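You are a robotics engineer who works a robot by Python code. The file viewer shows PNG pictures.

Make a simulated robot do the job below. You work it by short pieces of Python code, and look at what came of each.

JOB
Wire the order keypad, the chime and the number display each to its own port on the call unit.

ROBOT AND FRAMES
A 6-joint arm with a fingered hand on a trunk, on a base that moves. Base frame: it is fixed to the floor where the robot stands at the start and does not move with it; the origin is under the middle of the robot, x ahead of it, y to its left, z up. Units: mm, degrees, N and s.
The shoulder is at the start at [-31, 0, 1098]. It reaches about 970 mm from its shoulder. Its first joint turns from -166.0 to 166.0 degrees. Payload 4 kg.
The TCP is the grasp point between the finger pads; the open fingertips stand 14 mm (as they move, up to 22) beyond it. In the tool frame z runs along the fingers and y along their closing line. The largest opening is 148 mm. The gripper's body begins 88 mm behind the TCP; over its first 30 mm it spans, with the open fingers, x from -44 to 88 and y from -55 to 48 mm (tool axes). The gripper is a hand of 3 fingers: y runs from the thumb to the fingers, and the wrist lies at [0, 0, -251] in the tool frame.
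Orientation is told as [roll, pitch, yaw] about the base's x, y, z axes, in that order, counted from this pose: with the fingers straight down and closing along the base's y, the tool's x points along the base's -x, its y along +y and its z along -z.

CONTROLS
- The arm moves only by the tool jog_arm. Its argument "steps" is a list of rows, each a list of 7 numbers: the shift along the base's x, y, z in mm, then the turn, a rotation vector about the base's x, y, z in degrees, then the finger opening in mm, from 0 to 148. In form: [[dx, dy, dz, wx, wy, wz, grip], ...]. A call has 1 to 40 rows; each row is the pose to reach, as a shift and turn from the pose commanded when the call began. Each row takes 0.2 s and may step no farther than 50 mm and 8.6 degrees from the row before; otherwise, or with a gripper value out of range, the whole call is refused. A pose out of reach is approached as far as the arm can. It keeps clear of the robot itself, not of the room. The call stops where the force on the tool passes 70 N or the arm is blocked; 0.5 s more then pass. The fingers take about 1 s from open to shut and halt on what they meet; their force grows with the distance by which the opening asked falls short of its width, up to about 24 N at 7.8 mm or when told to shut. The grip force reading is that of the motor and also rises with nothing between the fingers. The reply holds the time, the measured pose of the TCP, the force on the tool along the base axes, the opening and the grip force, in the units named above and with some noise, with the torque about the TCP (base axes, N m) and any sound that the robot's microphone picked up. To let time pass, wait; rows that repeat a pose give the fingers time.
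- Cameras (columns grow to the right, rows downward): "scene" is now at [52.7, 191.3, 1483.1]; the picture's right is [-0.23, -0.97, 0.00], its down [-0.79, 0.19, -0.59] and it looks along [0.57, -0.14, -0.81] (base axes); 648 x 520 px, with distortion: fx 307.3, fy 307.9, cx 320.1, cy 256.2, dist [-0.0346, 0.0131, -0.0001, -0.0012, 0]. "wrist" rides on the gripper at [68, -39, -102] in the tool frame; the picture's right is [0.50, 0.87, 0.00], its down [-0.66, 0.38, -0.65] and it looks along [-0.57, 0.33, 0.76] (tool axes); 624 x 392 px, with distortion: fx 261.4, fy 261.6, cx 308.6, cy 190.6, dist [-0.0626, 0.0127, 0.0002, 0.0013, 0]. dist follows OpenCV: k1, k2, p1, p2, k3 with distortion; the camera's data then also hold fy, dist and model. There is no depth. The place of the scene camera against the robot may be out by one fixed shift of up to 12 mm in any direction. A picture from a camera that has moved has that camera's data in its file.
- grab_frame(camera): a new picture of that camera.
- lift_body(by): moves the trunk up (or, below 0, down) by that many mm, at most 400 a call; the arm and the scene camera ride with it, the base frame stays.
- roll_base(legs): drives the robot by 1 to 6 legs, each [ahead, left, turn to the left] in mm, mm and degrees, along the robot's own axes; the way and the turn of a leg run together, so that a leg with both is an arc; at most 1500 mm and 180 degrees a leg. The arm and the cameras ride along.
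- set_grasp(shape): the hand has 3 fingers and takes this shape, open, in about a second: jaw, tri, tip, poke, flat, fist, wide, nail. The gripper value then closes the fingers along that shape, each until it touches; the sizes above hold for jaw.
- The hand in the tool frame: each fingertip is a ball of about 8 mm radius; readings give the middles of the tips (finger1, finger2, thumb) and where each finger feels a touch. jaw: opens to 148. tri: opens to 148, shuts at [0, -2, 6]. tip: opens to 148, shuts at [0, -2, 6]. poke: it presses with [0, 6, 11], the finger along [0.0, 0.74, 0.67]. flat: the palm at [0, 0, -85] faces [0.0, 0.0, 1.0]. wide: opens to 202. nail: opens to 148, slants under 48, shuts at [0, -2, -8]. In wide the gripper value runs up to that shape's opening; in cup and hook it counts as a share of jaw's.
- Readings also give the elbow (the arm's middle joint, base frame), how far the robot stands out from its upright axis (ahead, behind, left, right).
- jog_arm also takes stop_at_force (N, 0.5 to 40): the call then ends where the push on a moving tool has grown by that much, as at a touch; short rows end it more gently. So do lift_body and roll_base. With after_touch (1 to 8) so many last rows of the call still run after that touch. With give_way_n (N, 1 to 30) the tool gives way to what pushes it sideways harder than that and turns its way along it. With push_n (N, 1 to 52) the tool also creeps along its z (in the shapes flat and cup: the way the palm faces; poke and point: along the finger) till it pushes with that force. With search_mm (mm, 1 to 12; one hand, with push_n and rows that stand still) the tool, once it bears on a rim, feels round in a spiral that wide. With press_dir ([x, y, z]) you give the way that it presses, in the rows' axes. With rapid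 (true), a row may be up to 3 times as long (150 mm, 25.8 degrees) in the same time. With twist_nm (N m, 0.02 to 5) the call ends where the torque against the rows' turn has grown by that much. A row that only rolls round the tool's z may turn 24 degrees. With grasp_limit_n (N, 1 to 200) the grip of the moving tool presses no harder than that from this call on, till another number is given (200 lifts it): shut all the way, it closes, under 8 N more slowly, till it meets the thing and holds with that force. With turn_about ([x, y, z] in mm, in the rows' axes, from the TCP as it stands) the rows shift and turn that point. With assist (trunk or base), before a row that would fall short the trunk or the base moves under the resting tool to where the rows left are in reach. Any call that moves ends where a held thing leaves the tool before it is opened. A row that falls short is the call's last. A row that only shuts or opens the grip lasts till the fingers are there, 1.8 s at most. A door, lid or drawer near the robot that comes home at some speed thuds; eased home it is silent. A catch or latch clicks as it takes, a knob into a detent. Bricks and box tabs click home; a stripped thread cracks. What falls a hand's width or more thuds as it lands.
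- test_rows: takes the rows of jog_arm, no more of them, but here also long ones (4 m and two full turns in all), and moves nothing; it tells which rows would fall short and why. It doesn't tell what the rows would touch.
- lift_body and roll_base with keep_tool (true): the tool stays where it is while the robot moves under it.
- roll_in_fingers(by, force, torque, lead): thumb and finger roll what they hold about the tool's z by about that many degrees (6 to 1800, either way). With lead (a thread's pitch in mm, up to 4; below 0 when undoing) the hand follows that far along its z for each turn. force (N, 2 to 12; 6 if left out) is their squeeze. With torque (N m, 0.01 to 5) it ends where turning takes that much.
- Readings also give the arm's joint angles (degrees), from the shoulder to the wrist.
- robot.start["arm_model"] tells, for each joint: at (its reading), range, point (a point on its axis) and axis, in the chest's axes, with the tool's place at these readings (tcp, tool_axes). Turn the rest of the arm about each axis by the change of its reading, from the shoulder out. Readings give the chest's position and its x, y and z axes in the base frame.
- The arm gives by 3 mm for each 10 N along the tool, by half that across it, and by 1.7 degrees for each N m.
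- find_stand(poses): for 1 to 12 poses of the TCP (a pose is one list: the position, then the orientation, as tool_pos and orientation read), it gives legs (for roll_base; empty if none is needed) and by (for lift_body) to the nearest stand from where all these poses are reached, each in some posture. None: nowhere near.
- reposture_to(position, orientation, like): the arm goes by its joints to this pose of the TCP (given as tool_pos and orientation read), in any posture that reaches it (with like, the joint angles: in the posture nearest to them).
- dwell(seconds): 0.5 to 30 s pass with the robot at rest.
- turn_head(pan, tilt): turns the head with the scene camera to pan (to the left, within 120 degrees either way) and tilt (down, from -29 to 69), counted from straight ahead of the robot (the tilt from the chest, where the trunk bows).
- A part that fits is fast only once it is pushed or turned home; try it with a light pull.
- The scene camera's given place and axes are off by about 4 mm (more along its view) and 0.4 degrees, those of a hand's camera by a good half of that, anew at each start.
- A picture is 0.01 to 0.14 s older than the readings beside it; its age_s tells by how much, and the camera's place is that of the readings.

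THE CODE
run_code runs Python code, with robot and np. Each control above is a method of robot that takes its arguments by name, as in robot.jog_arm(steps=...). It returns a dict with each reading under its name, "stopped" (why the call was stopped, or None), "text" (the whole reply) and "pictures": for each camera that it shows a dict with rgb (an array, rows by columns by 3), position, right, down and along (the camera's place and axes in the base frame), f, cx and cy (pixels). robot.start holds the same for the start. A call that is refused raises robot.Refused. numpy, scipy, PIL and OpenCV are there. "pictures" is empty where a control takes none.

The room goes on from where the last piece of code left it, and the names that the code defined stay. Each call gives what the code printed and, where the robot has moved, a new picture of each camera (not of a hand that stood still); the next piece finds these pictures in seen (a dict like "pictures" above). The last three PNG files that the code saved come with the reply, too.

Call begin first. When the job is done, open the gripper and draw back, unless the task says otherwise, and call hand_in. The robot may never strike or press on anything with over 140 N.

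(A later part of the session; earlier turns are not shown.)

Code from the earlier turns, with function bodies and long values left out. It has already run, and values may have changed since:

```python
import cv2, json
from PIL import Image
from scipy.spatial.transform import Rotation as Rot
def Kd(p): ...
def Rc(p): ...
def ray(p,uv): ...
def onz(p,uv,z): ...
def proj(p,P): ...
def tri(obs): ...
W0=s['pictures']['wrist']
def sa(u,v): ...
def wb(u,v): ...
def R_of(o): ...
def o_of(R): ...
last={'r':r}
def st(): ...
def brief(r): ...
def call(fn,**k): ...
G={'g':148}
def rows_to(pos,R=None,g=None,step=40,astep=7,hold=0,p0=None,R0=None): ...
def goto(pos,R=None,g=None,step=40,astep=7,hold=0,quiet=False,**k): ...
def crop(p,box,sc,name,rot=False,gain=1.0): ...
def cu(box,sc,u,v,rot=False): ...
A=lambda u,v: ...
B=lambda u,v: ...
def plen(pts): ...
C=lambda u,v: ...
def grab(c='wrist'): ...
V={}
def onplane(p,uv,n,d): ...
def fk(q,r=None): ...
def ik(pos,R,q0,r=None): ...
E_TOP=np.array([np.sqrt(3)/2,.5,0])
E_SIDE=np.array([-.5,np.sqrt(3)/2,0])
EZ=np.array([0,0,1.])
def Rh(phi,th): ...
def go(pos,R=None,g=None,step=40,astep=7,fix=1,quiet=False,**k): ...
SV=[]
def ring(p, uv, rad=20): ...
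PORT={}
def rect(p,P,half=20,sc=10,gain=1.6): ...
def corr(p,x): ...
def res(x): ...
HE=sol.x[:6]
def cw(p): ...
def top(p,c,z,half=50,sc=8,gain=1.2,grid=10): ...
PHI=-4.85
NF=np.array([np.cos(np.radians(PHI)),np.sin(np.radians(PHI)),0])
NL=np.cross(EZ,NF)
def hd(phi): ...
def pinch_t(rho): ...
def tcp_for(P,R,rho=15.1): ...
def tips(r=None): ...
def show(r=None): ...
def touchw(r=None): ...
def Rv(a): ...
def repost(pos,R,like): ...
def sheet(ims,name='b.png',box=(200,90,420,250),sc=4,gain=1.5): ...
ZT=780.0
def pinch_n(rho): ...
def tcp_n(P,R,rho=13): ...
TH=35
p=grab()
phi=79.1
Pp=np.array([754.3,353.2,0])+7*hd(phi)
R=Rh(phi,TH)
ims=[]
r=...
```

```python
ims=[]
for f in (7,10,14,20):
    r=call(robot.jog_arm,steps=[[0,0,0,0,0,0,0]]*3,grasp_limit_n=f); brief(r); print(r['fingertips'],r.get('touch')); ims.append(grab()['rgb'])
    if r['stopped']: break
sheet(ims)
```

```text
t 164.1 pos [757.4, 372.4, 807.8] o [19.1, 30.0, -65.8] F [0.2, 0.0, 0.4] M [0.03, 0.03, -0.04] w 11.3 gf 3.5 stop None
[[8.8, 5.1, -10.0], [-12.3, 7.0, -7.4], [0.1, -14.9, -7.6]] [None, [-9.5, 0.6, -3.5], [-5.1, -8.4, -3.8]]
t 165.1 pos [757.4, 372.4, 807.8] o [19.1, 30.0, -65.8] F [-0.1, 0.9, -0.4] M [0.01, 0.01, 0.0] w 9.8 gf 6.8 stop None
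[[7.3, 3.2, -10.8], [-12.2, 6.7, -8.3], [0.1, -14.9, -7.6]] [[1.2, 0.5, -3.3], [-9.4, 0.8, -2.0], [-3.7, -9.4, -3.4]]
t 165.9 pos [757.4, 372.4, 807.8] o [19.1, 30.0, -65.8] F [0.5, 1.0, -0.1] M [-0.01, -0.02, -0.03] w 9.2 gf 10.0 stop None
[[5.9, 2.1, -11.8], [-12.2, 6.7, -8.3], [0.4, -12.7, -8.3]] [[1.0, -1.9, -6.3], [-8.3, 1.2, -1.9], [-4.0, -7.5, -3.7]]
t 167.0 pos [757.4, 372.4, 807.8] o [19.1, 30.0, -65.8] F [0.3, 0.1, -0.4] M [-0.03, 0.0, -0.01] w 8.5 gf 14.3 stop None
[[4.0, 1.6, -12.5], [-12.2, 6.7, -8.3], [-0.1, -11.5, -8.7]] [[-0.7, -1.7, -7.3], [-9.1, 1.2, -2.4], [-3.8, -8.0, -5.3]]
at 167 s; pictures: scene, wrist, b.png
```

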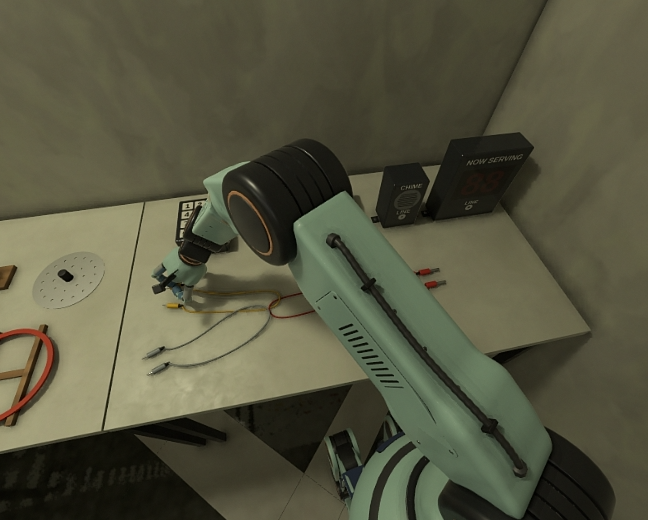

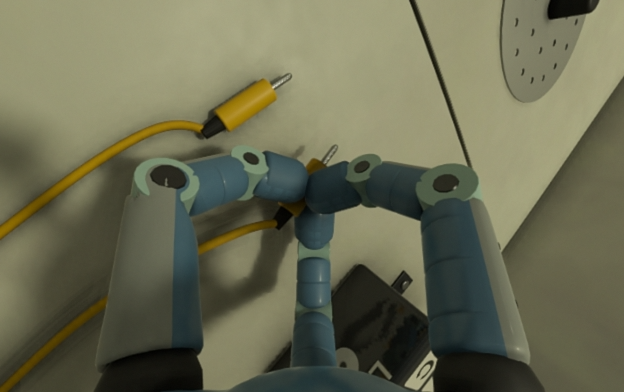

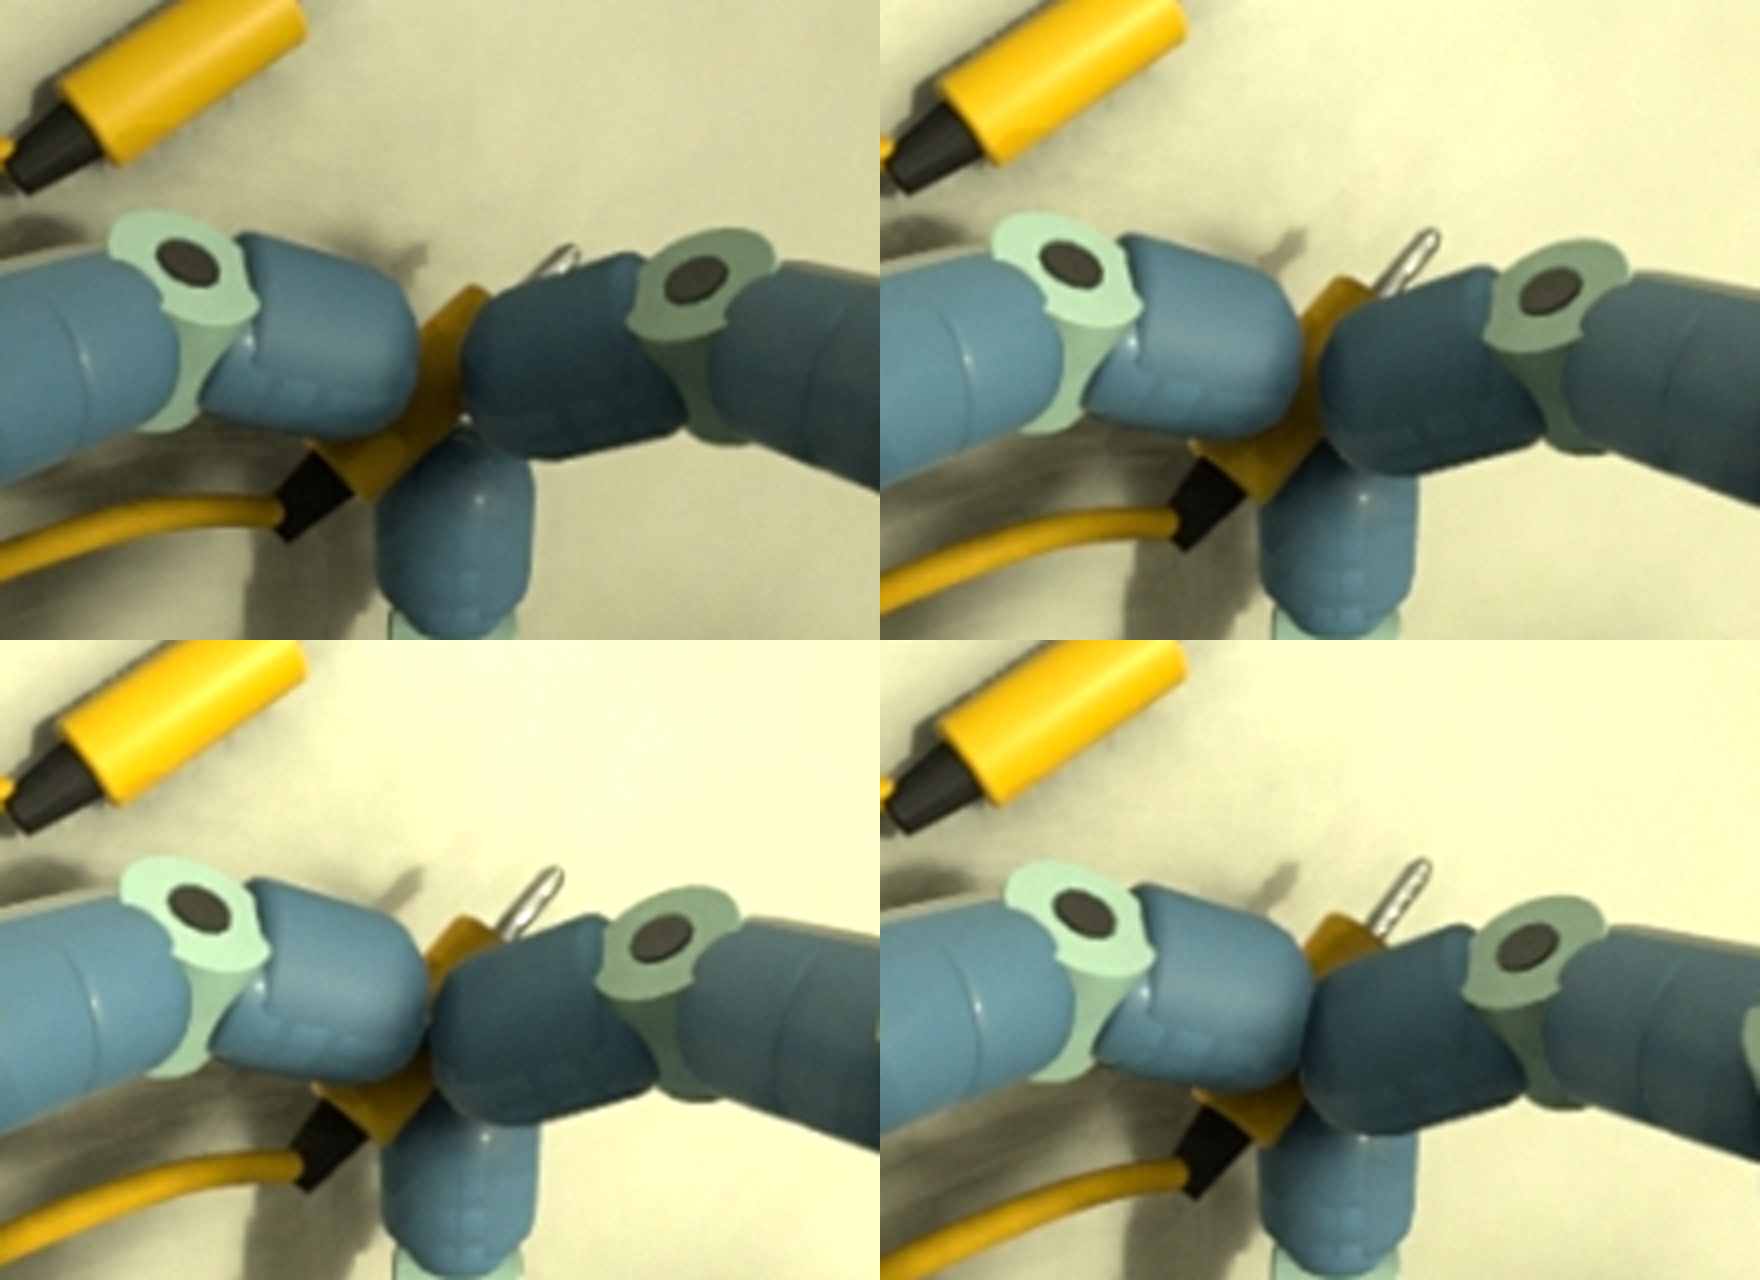

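```python
L=SV+[v for v in V.values() if 'tool' in v]
def orth(R):
    U,_,Vt=np.linalg.svd(R); return U@Vt
tt=np.array([R_of(p['tool'][1]).T@(p['position']-p['tool'][0]) for p in L]); rr=Rot.from_matrix([orth(R_of(p['tool'][1]).T@Rc(p)) for p in L])
print(tt.mean(0),tt.std(0),np.degrees((rr*rr.mean().inv()).as_rotvec().std(0)))
MT=tt.mean(0); MR=rr.mean().as_matrix()
def toolpose(p):
    R=orth(Rc(p))@MR.T; return p['position']-R@MT,R
CT=dict(W0); CT['position']=MT; CT['right'],CT['down'],CT['along']=MR.T; CT=corr(CT,HE); print(CT['position'])
p=grab(); crop(p,(250,120,380,240),12,'b.png',gain=1.6)
print(toolpose(p)[0],st()['tool_pos'])
```

```text
[  67.9  -38.9 -101.8] [1.2 1.  0.7] [0.1 0.1 0.1]
[  69.   -41.5 -100.2]
[757.2 370.9 808.6] [757.4, 372.4, 807.8]
at 169 s; pictures: b.png
```

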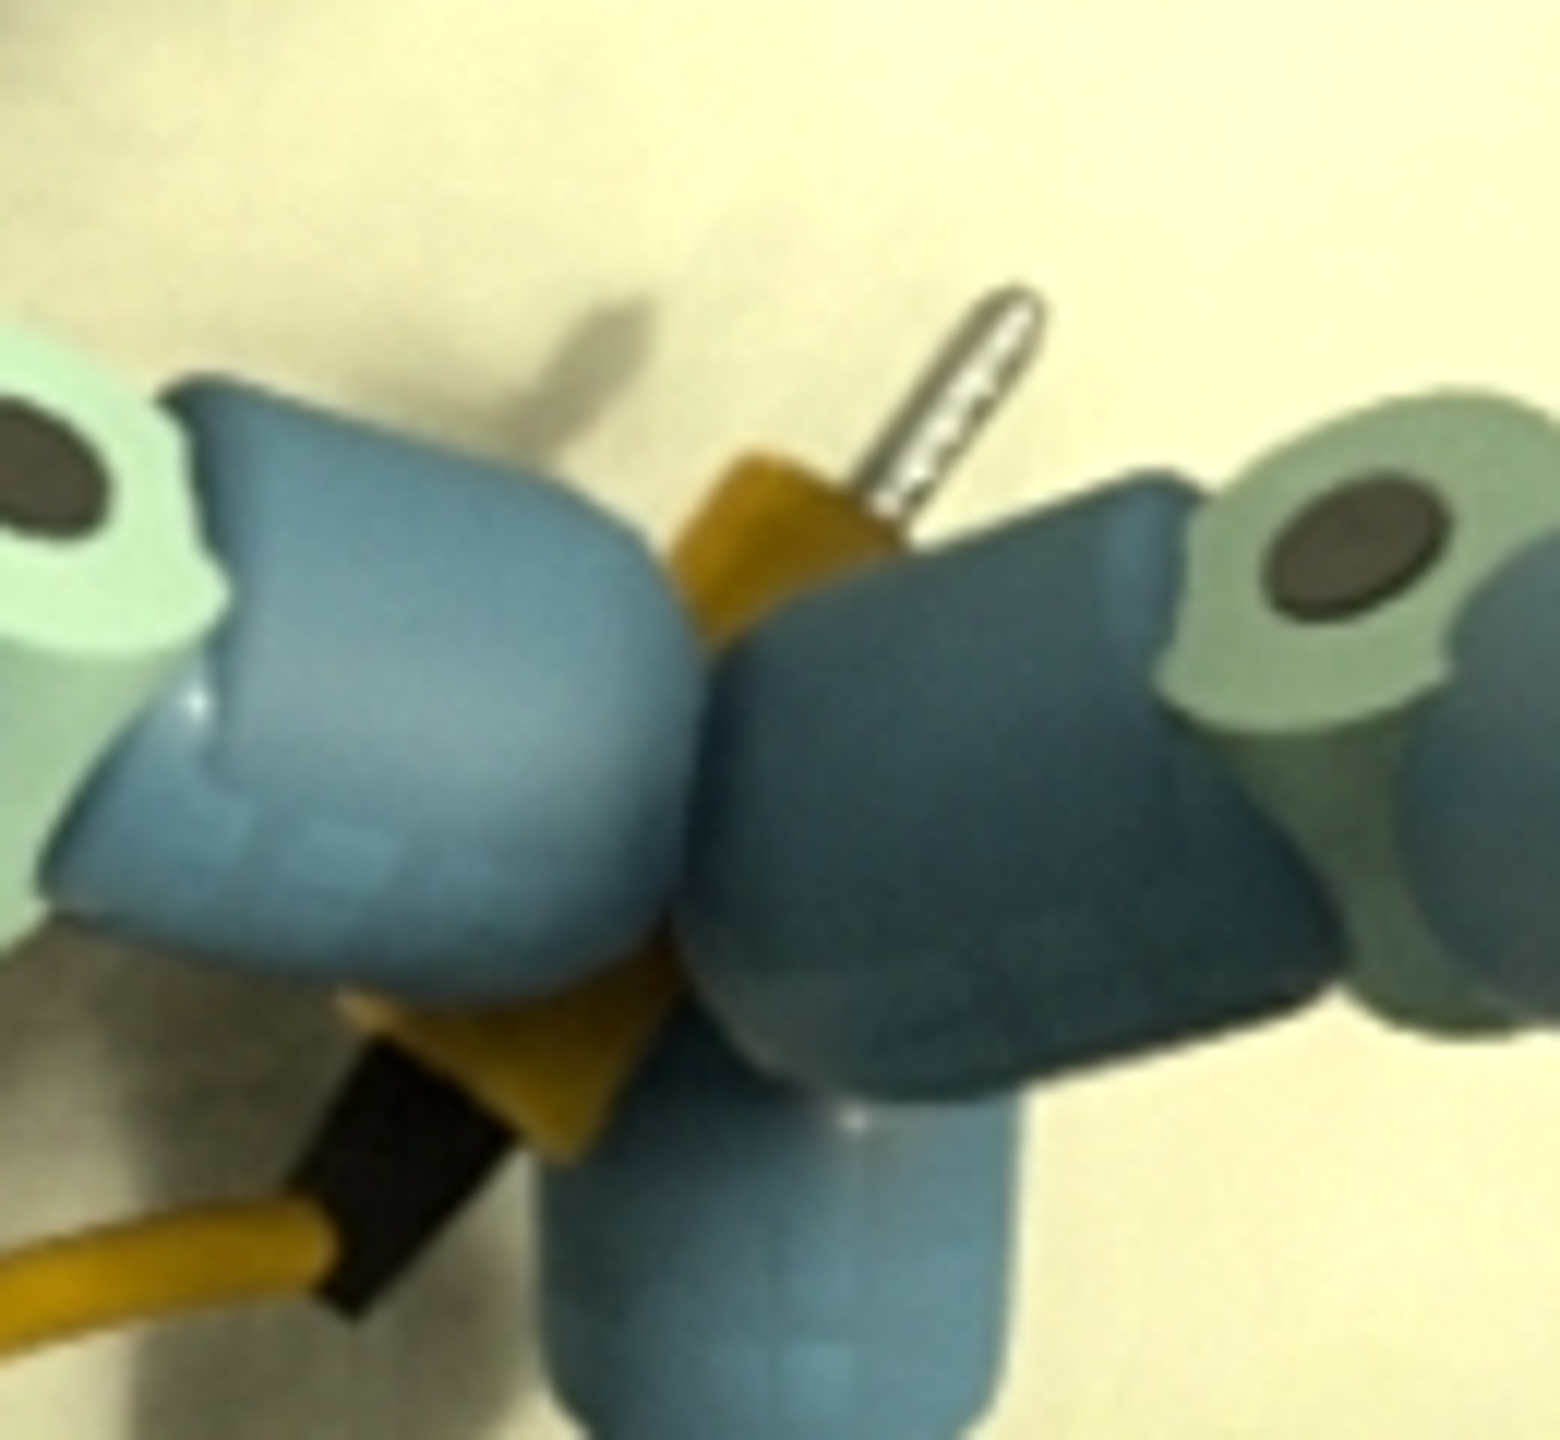

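```python
BX=(250,120,380,240)
def hand3(P): return np.array([P@E_TOP,P@E_SIDE,P[2]])
def plugfit(tip,back,L=41.5,box=BX,sc=12):
    for off in (-1,0,1):
        T=onplane(CT,cu(box,sc,*tip),E_SIDE,off);Bk=onplane(CT,cu(box,sc,*back),E_SIDE,off)
        d=hand3(T-Bk); print(off,'tip',hand3(T),'back',hand3(Bk),'len %.1f alpha %.1f'%(np.linalg.norm(d),np.degrees(np.arctan2(d[2],d[0]))))
plugfit((1030,290),(452,1078))
print([hand3(np.array(t)) for t in st()['touch']],[hand3(np.array(t)) for t in st()['fingertips']])
```

```text
-1 tip [15.  -1.  21.4] back [-12.6  -1.  -14.4] len 45.2 alpha 52.3
0 tip [14.7  0.  23.2] back [-13.4   0.  -13.1] len 45.9 alpha 52.3
1 tip [14.4  1.  25. ] back [-14.1   1.  -11.9] len 46.5 alpha 52.3
[array([-1.5, -1.1, -7.3]), array([-7.3,  5.6, -2.4]), array([-7.3, -5. , -5.3])] [array([  4.3,  -0.6, -12.5]), array([-7.2, 11.9, -8.3]), array([-5.8, -9.9, -8.7])]
at 169 s; pictures: none, as the robot has not moved
```

```python
ims=[grab()['rgb']]
for f in (8,4):
    r=call(robot.jog_arm,steps=[[0,0,0,0,0,0,0]]*4,grasp_limit_n=f); brief(r); print(r['fingertips'],r.get('touch')); ims.append(grab()['rgb'])
    if r['stopped']: break
sheet(ims)
FD=826.6
def face(p,c,hw=150,hh=70,sc=5,gain=2.0,grid=10,d=None):
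    # frontal view of the plane of the fronts; c=(lateral,z)
    d=FD if d is None else d
    a=(np.arange(int(2*hw*sc))+.5)/sc-hw; b=(np.arange(int(2*hh*sc))+.5)/sc-hh
    U,Vv=np.meshgrid(a,b); X=d*NF+(c[0]-U)[...,None]*NL+(c[1]-Vv)[...,None]*EZ
    m=proj(p,X.reshape(-1,3)).reshape(U.shape+(2,)).astype(np.float32)
    im=np.clip(cv2.remap(p['rgb'],m[...,0],m[...,1],cv2.INTER_CUBIC)*gain,0,255).astype(np.uint8); ov=im.copy()
    if grid:
        for z in range(int(np.ceil((c[1]-hh)/grid))*grid,int(c[1]+hh)+1,grid):
            v=int(round((c[1]-z+hh)*sc)); cv2.line(ov,(0,v),(im.shape[1],v),(255,0,0),1); cv2.putText(im,str(z),(2,v-2),0,.4,(255,60,60),1)
        for y in range(int(np.ceil((c[0]-hw)/grid))*grid,int(c[0]+hw)+1,grid):
            u=int(round((c[0]-y+hw)*sc)); cv2.line(ov,(u,0),(u,im.shape[0]),(255,0,0),1); cv2.putText(im,str(y),(u+2,12),0,.4,(255,60,60),1)
    return cv2.addWeighted(im,.8,ov,.2,0)
print({n:(round(X@NF,1),round(X@NL,1),round(X[2],1)) for n,X in PORT.items()})
Image.fromarray(np.vstack([face(cw(SV[1]),(60,830)),face(cw(SV[2]),(330,830))])).save('a.png')
```

```text
t 169.5 pos [757.4, 372.4, 807.8] o [19.1, 30.0, -65.8] F [-0.5, 0.4, 0.0] M [0.02, 0.03, 0.03] w 0.0 gf 5.2 stop stopped in row 3: the held thing left the tool; the commanded pose is now the measured one
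[[7.2, 3.5, -6.4], [-7.4, 4.1, -7.9], [0.4, -8.1, -7.1]] None
{'UK': (np.float64(826.7), np.float64(142.8), np.float64(825.7)), 'UD': (np.float64(826.4), np.float64(62.9), np.float64(826.1)), 'UC': (np.float64(826.6), np.float64(-17.4), np.float64(826.2)), 'KP': (np.float64(827.1), np.float64(362.6), np.float64(825.6)), 'CH': (np.float64(826.9), np.float64(-197.5), np.float64(826.2)), 'DISP': (np.float64(827.3), np.float64(-407.8), np.float64(825.1))}
at 170 s; pictures: scene, wrist, b.png, a.png
```

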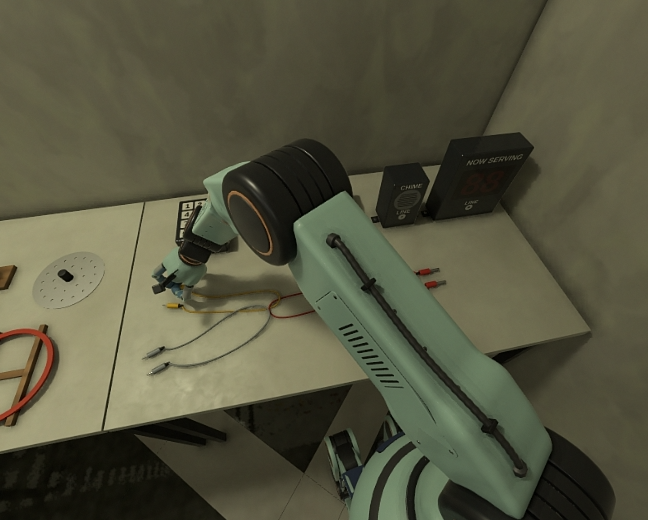

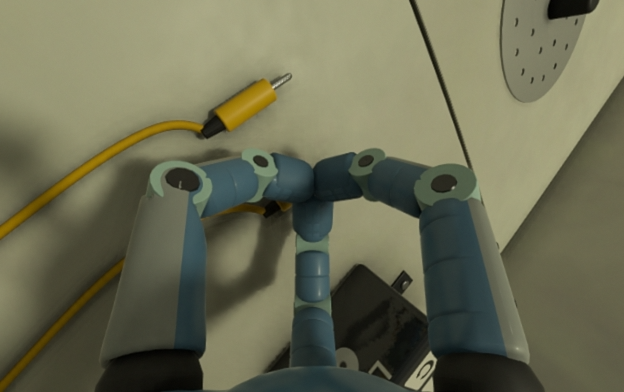

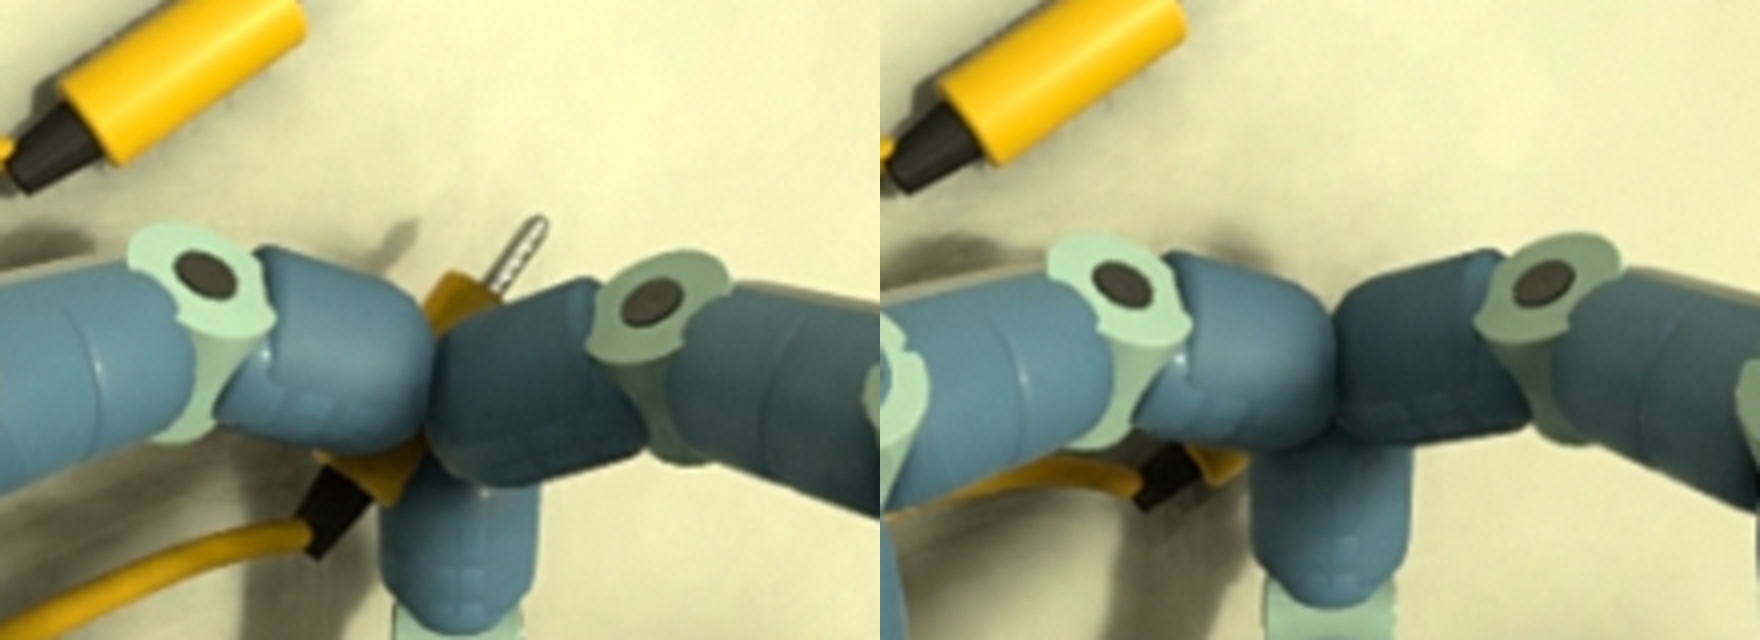

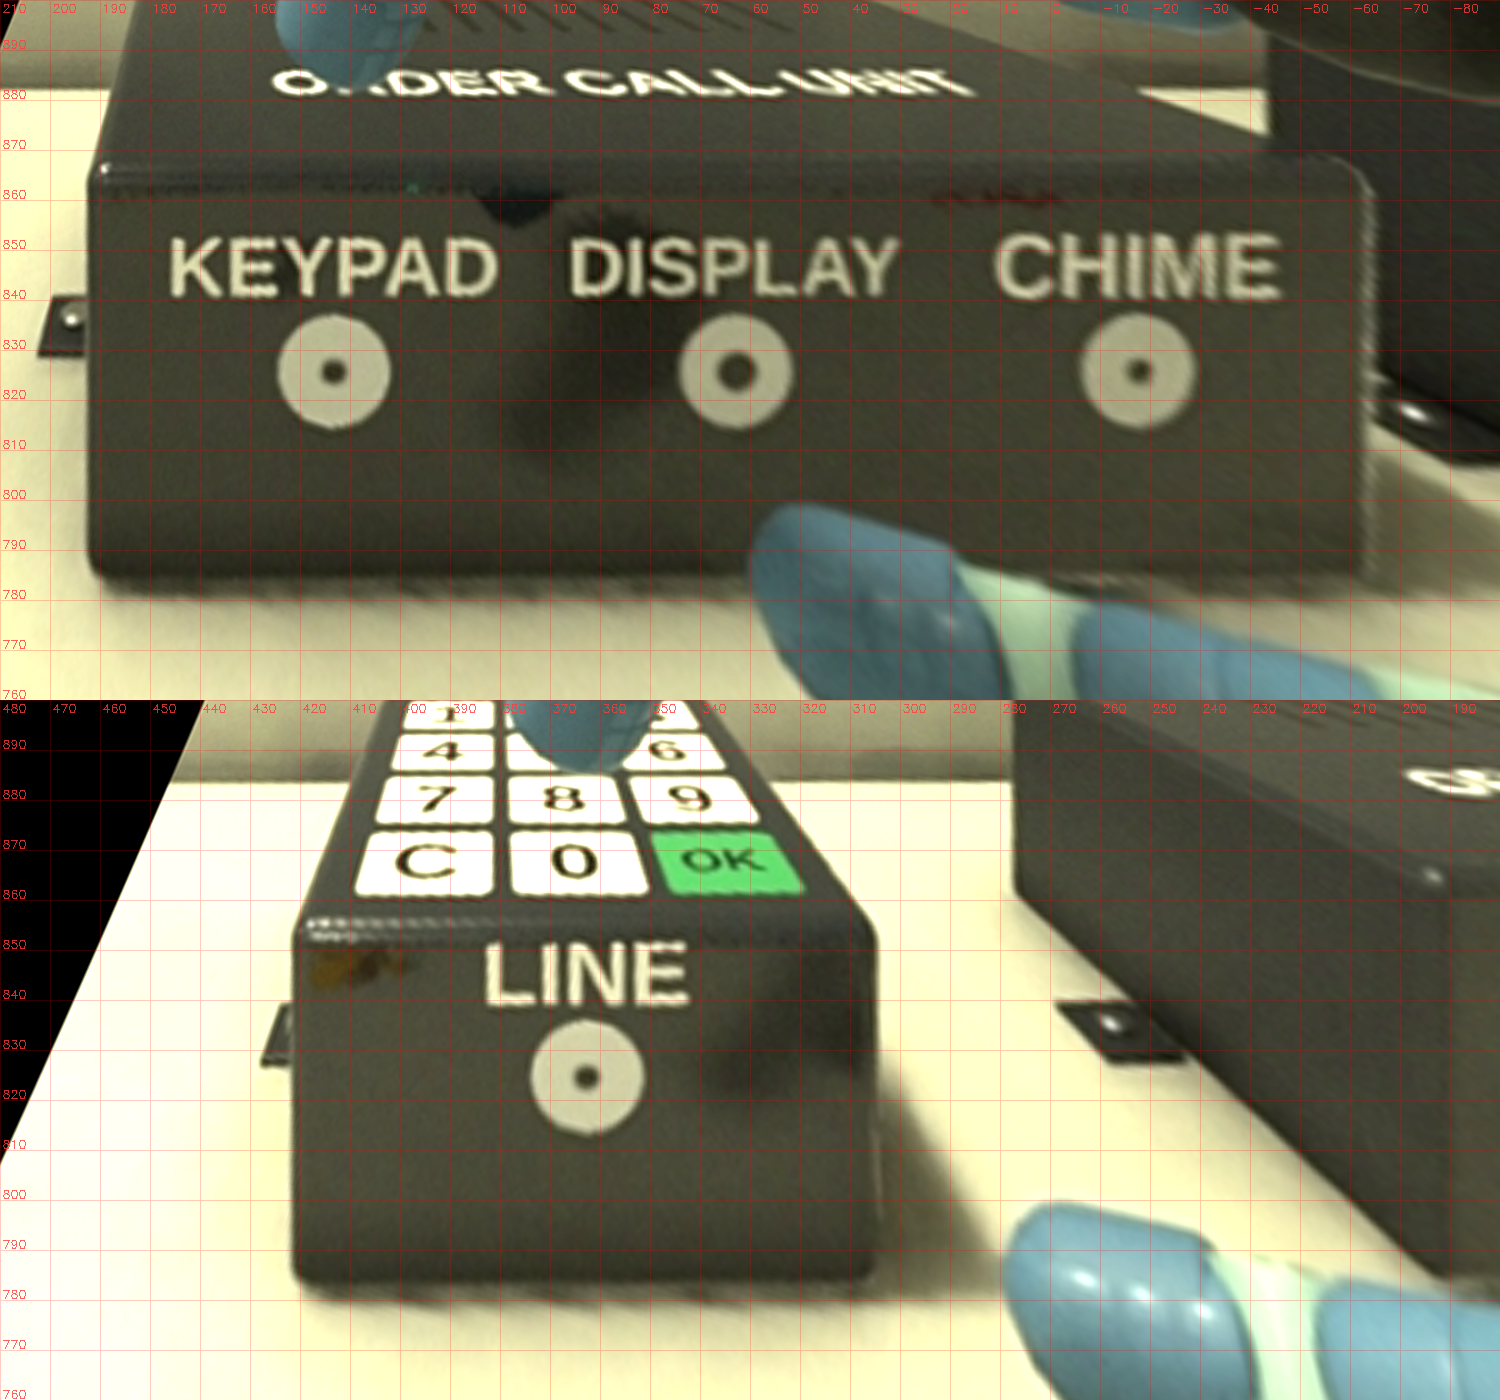

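```python
def pose():
    p=robot.grab_frame(camera='wrist')['pictures']['wrist']; t,R=toolpose(p); last['p']=p; return t,R
def gox(pos,R=None,g=None,step=40,astep=7,fix=2,tol=0.35,quiet=False,**k):
    # like go, but with the tool pose taken from the hand camera's data
    pos=np.array(pos,float)
    t,Rn=pose()
    if R is None: R=Rn
    for i in range(fix+1):
        rows=rows_to(pos,R,g,step,astep,hold=1,p0=t,R0=Rn)
        if g is not None: G['g']=g
        r=call(robot.jog_arm,steps=rows,**(k if i==0 else {}))
        t,Rn=pose(); ea=np.linalg.norm(Rot.from_matrix(R@Rn.T).as_rotvec(degrees=True))
        if r['stopped'] or (np.linalg.norm(pos-t)<tol and ea<0.3): break
    if not quiet: print('err',(t-pos).round(2).tolist(),'ang %.2f'%ea,'n',i,'F',r['wrist_force'],'w',r['gripper_width'],'gf',r['gripper_force'],r['stopped'])
    return r
R=Rh(80,TH); Pp=np.array([754,363,788.])
gox(tcp_n(Pp+[0,0,35],R),R,g=60,fix=1)
call(robot.dwell,seconds=.5); p=grab()
Image.fromarray(top(cw(p),(745,375),ZT+6)).save('a.png')
```

```text
err [0.32, -1.96, 0.65] ang 0.35 n 1 F [-0.4, -0.2, -0.5] w 59.2 gf 0.0 None
at 171 s; pictures: scene, wrist, a.png
```

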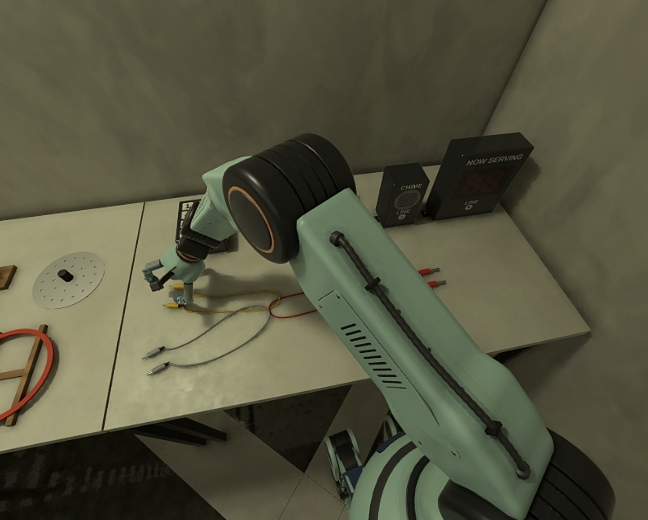

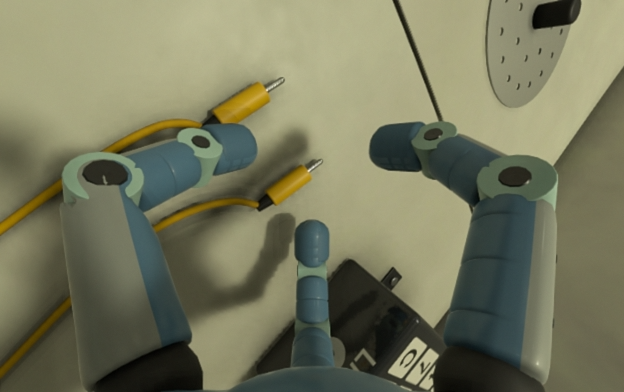

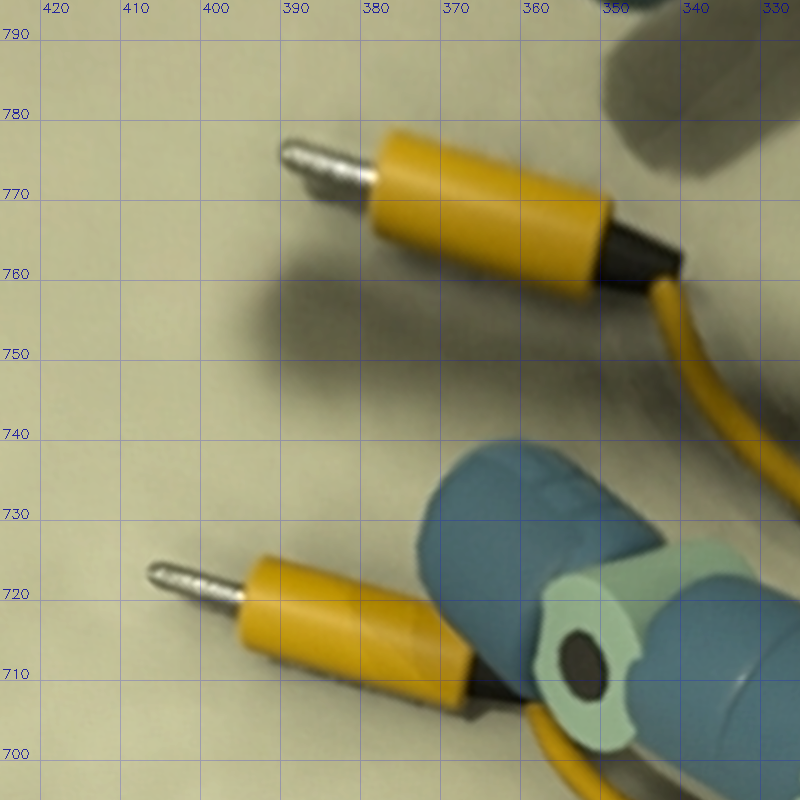

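```python
def pick(back,phi,th=32,s=7,g0=21,lim=4,lift=(4,4,8),rho=13):
    Pp=np.array([back[0],back[1],0.])+s*hd(phi); Pp[2]=ZT+8; R=Rh(phi,th)
    gox(tcp_n(Pp+[0,0,20],R,rho),R,g=g0,fix=0)
    gox(tcp_n(Pp+[0,0,8],R,rho),R,g=g0,fix=2,tol=.6)
    r=call(robot.jog_arm,steps=[[0,0,-1.2*(i+1),0,0,0,g0] for i in range(11)],stop_at_force=3); brief(r)
    r=call(robot.jog_arm,steps=[[0,0,0,0,0,0,g0]]*3,push_n=4,press_dir=[0,0,-1]); brief(r); print(touchw())
    ims=[grab()['rgb']]
    r=call(robot.jog_arm,steps=[[0,0,-1.2,0,0,0,0]]*5,grasp_limit_n=lim); brief(r); print(touchw()); G['g']=0
    ims.append(grab()['rgb'])
    for dz in lift:
        r=call(robot.jog_arm,steps=[[0,0,dz/2,0,0,0,0],[0,0,dz,0,0,0,0],[0,0,dz,0,0,0,0]]); brief(r); ims.append(grab()['rgb'])
        if r['stopped']: break
    held()
    sheet(ims[:2]+ims[-2:])
def held():
    r=st(); print('touch(top,side,z)',[None if t is None else hand3(np.array(t)).round(1).tolist() for t in (r.get('touch') or [])],'tips',[hand3(np.array(t)).round(1).tolist() for t in r['fingertips']])
pick((763.8,350),72.9)
```

```text
err [1.53, 0.47, -0.78] ang 0.20 n 0 F [-0.4, -0.6, -0.4] w 26.7 gf 4.2 None
err [-0.16, 1.46, 0.59] ang 0.22 n 2 F [0.6, -0.7, -0.3] w 20.4 gf 0.1 None
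t 176.2 pos [769.6, 368.1, 786.3] o [17.4, 27.4, -73.0] F [0.0, 0.0, 2.1] M [-0.03, 0.03, 0.03] w 20.3 gf 0.0 stop stopped in row 7: the force on the tool changed by as much as was asked; the commanded pose now lies on the row's line, as far along as the tool got
t 176.9 pos [769.6, 368.2, 786.0] o [17.3, 27.4, -73.0] F [-0.6, -0.6, 4.3] M [-0.09, 0.14, 0.03] w 20.5 gf 0.0 stop None
[None, [794.1, 334.5, -1.4], [729.5, 355.0, -1.5]]
t 178.2 pos [769.6, 367.9, 786.3] o [17.5, 27.4, -72.9] F [-0.2, 0.0, 4.1] M [0.01, 0.02, -0.04] w 10.9 gf 4.3 stop None
[[770.9, 370.8, 12.6], [771.9, 359.4, 5.3], [761.1, 360.9, 6.6]]
t 179.0 pos [768.9, 366.3, 786.8] o [17.4, 27.4, -72.9] F [0.2, -0.1, 0.3] M [0.03, 0.03, 0.0] w 11.1 gf 2.9 stop None
t 179.7 pos [766.8, 366.4, 791.7] o [17.5, 27.5, -72.9] F [-0.5, 0.1, -1.0] M [0.01, -0.01, -0.03] w 10.4 gf 2.7 stop None
t 180.4 pos [768.4, 367.3, 800.0] o [17.3, 27.5, -73.0] F [0.7, -0.3, -0.1] M [-0.01, 0.0, 0.02] w 10.4 gf 3.1 stop None
touch(top,side,z) [[5.4, -0.6, -1.1], [-7.9, 4.6, -3.4], [-7.9, -5.8, -6.2]] tips [[12.2, 0.1, -8.7], [-5.3, 11.7, -8.6], [-7.0, -12.0, -8.4]]
at 180 s; pictures: scene, wrist, b.png
```

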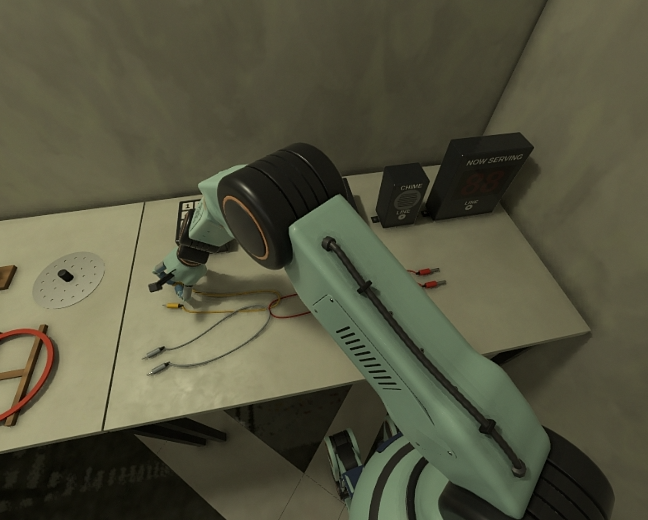

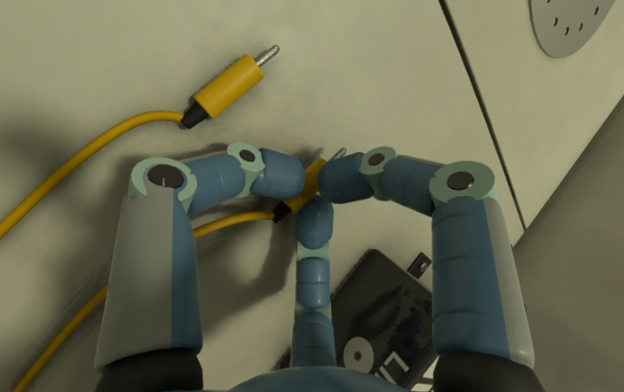

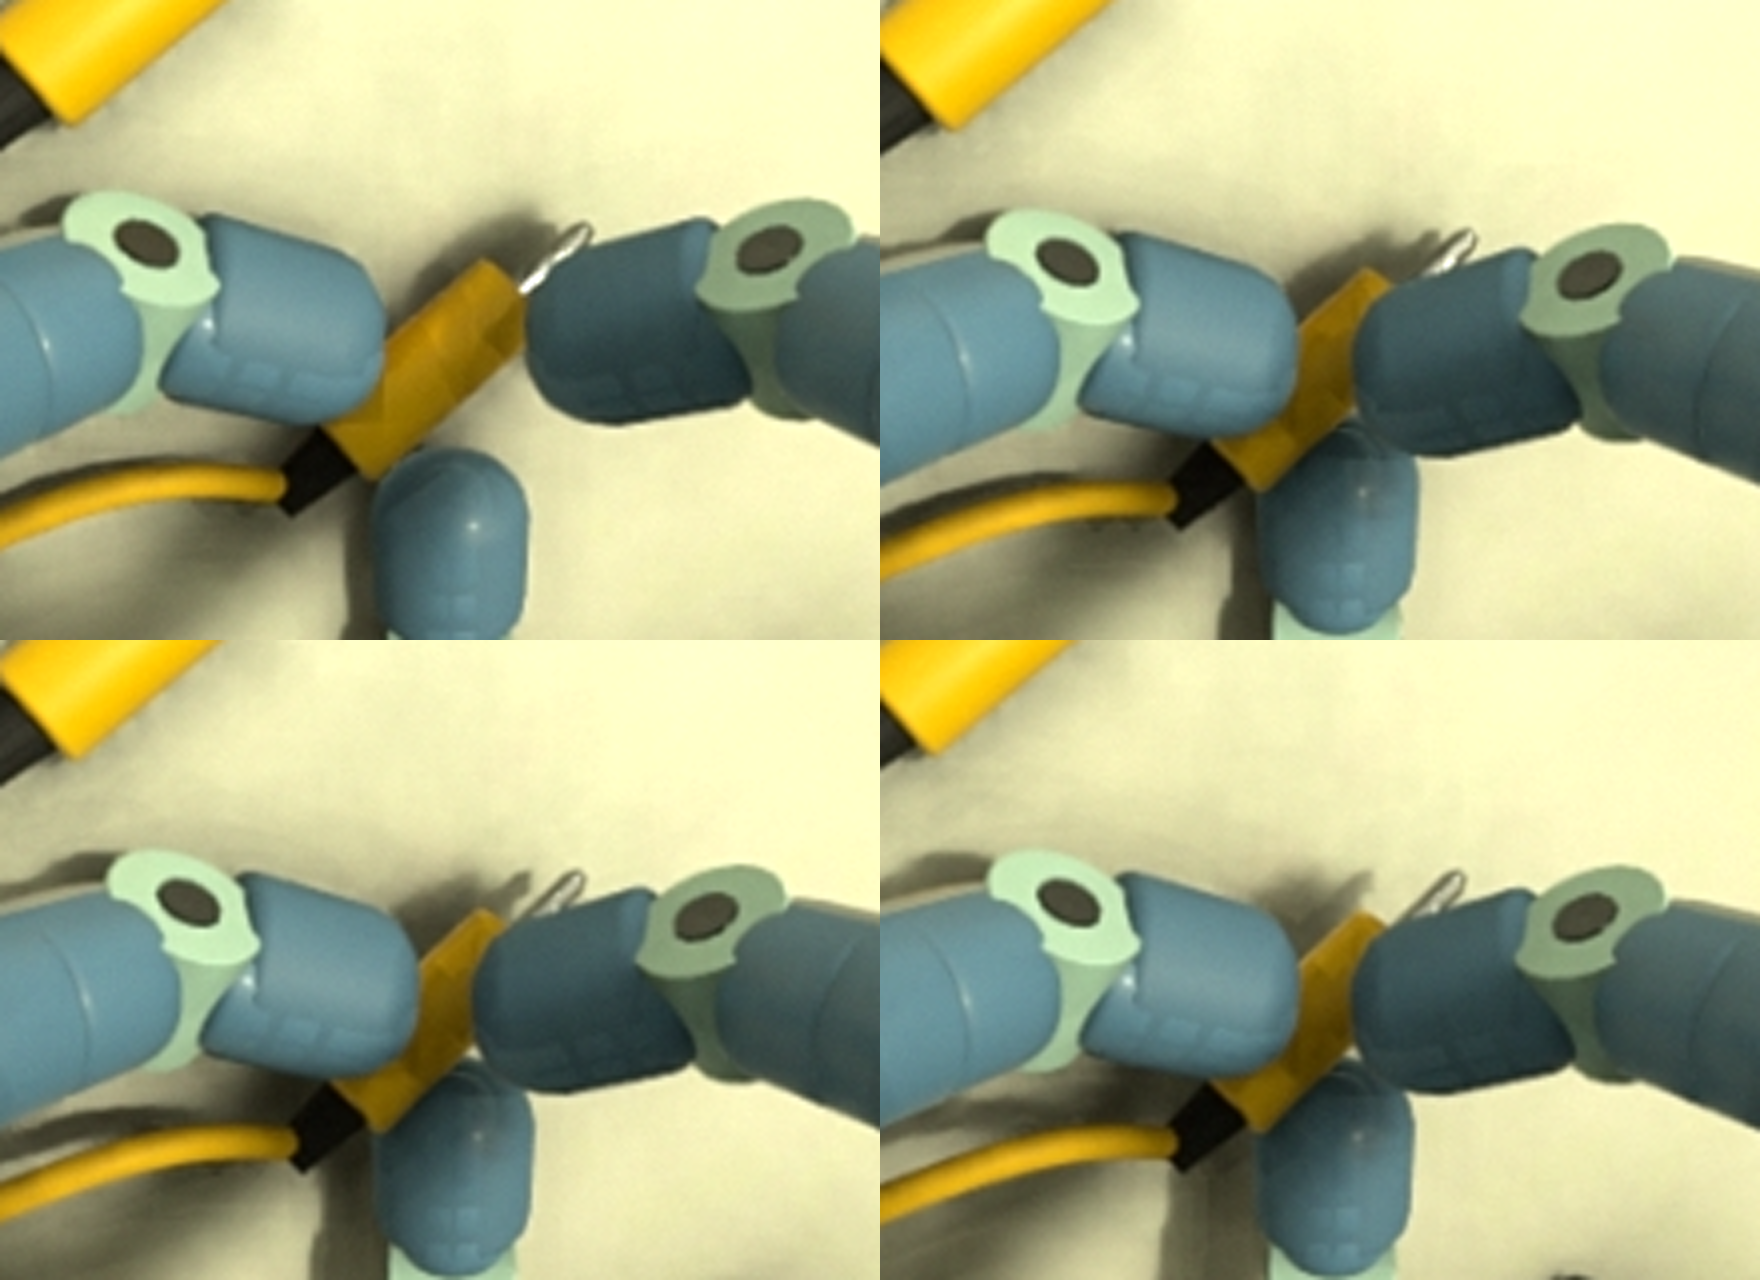

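```python
PIN=-7.9*E_TOP-4*EZ
def W(f,l,z): return f*NF+l*NL+z*EZ
def tcp_p(P,R,pt=None): return np.array(P,float)-R@(PIN if pt is None else pt)
def carry(P,R,pt=None,step=12,astep=3.5,fix=0,**k):
    r=gox(tcp_p(P,R,pt),R,step=step,astep=astep,fix=fix,**k); return r
r=carry([750,330,850],Rh(65,25))
if not r['stopped']: r=carry([740,190,875],Rh(25,10))
if not r['stopped']: r=carry(W(826.6-50,105,869),Rh(PHI,5),fix=1)
held(); print(st()['joint angles'])
p=grab(); crop(p,(230,90,420,240),8,'b.png',gain=1.6)
```

```text
err [-0.34, 1.39, -0.2] ang 0.34 n 0 F [0.9, 0.0, 0.2] w 10.9 gf 2.8 None
err [0.16, -3.14, 2.66] ang 0.20 n 0 F [0.7, 0.3, -0.1] w 10.9 gf 2.9 None
err [-1.85, -0.41, -0.99] ang 0.53 n 1 F [0.3, -0.1, -0.4] w 10.9 gf 3.5 None
touch(top,side,z) [None, [-7.6, 4.5, -4.0], [-8.4, -6.7, -6.0]] tips [[9.9, -0.8, -10.1], [-5.3, 11.7, -8.6], [-7.0, -12.0, -8.4]]
[-10.4, 36.7, 0.0, 90.2, -4.1, 39.6, 77.6]
at 189 s; pictures: scene, wrist, b.png
```

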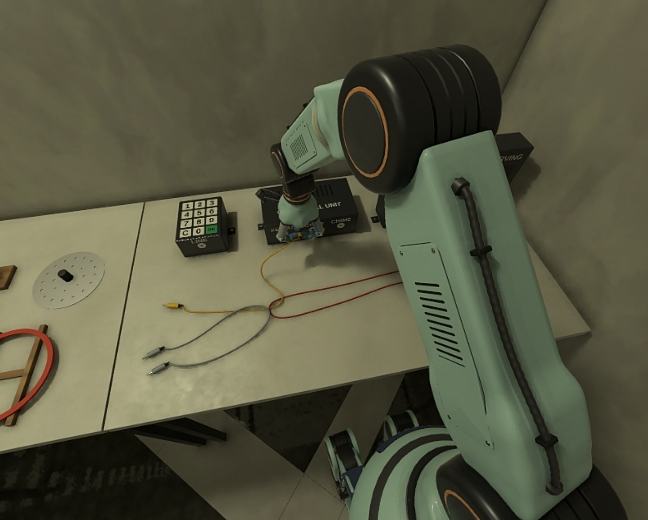

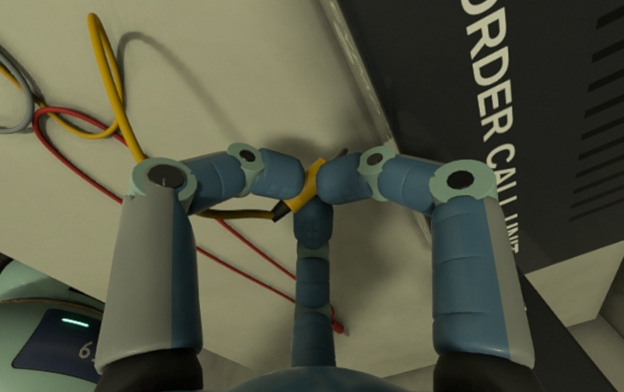

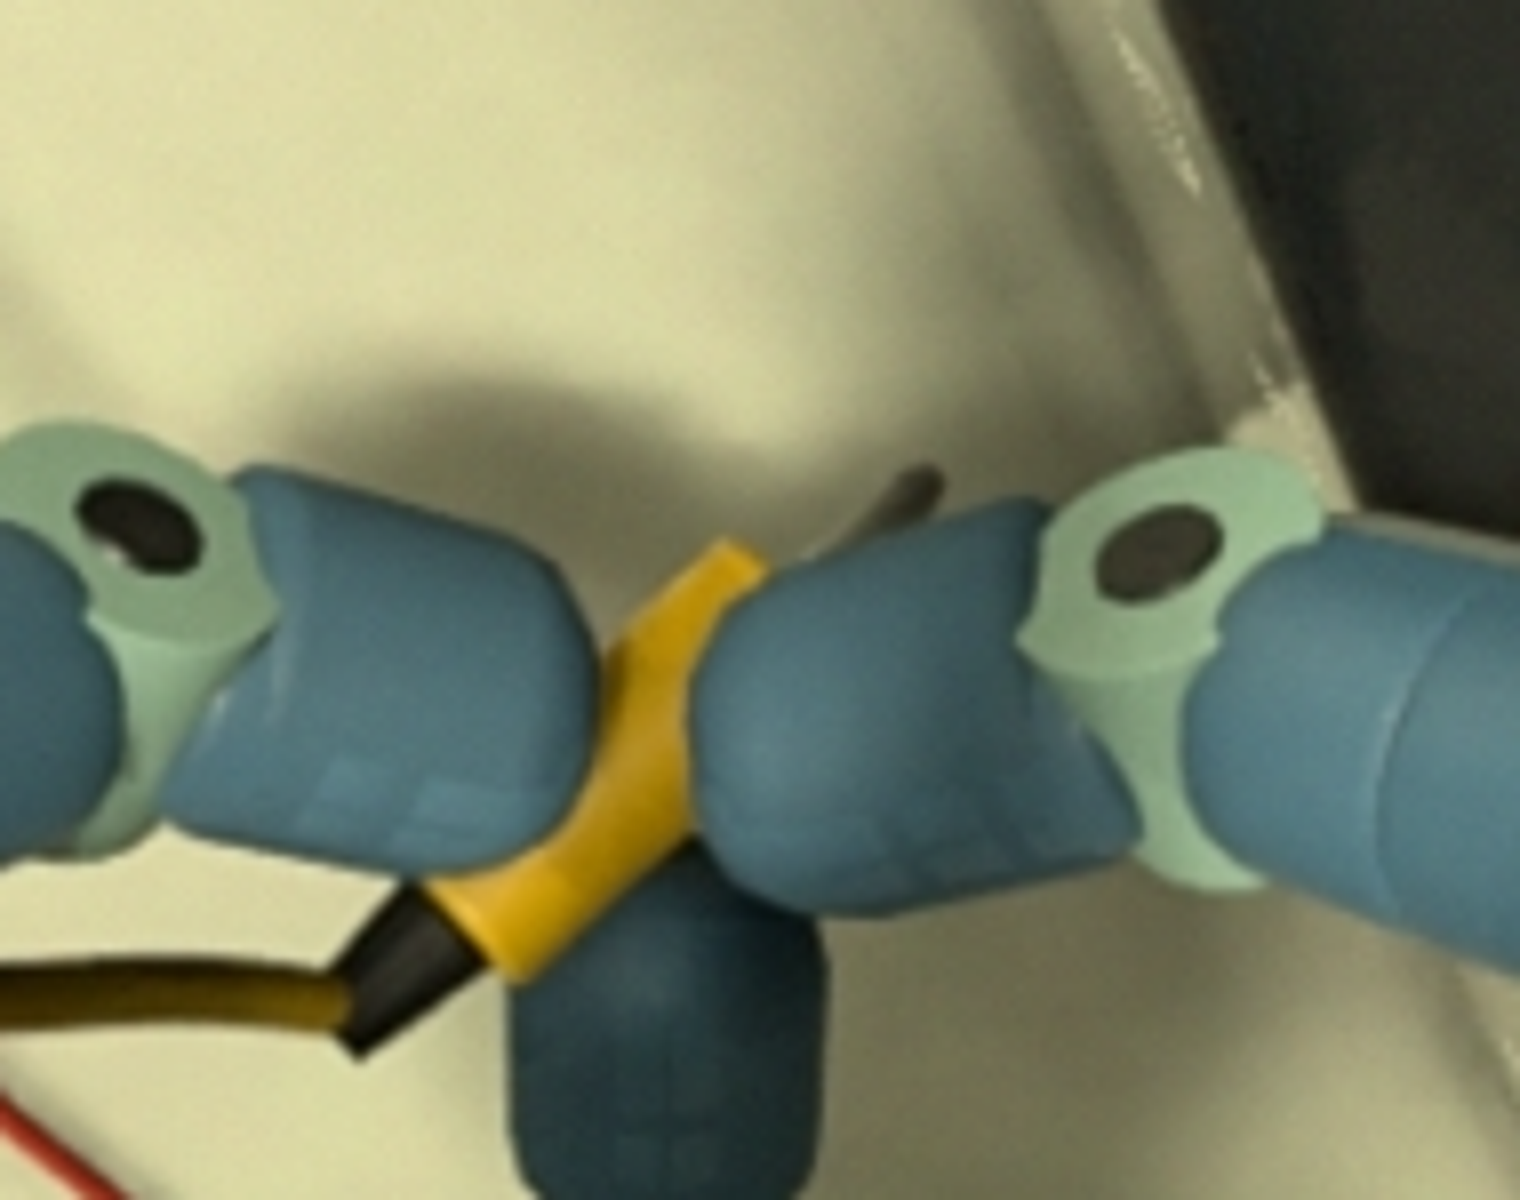

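```python
def pinchW():
    t,R=pose(); P=t+R@PIN; return np.array([P@NF-826.6,P@NL,P[2]])
def step(df,dl,dz,n=3,hold=1,**k):
    d=W(df,dl,dz); rows=[list(map(float,np.r_[d*(i+1)/n,0,0,0,G['g']])) for i in range(n)]
    return call(robot.jog_arm,steps=rows+[rows[-1]]*hold,**k)
ims=[]
for f,z in [(-31,869),(-26.5,872),(-23,876),(-20,879)]:
    P=pinchW(); r=step(f-P[0],0,z-P[2],n=6 if not ims else 3); print(pinchW(),r['wrist_force'],r['gripper_force'],r['stopped']); held(); ims.append(last['p']['rgb'])
    if r['stopped']: break
sheet(ims)
```

```text
[-27.6 103.4 867.9] [-1.0, -1.6, -0.5] 3.0 None
touch(top,side,z) [None, [-9.3, 5.1, -4.9], [-8.2, -5.9, -5.0]] tips [[9.9, -0.8, -10.1], [-5.3, 11.7, -8.6], [-7.0, -12.0, -8.4]]
[-27.4 103.9 872.6] [-0.2, -0.3, -0.2] 2.7 None
touch(top,side,z) [None, [-8.8, 4.9, -3.8], [-7.9, -5.9, -4.6]] tips [[9.9, -0.8, -10.1], [-5.3, 11.7, -8.6], [-7.0, -12.0, -8.4]]
[-22.8 103.7 876.7] [-0.7, -0.3, 0.3] 3.1 None
touch(top,side,z) [None, [-7.8, 6.1, -3.2], [-8.8, -4.8, -4.6]] tips [[9.9, -0.8, -10.1], [-5.3, 11.7, -8.6], [-7.0, -12.0, -8.4]]
[-19.1 103.3 877.9] [-0.7, -0.4, 0.4] 3.6 None
touch(top,side,z) [None, [-8.0, 6.2, -3.8], [-8.2, -4.5, -3.6]] tips [[9.9, -0.8, -10.1], [-5.3, 11.7, -8.6], [-7.0, -12.0, -8.4]]
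at 194 s; pictures: scene, wrist, b.png
```

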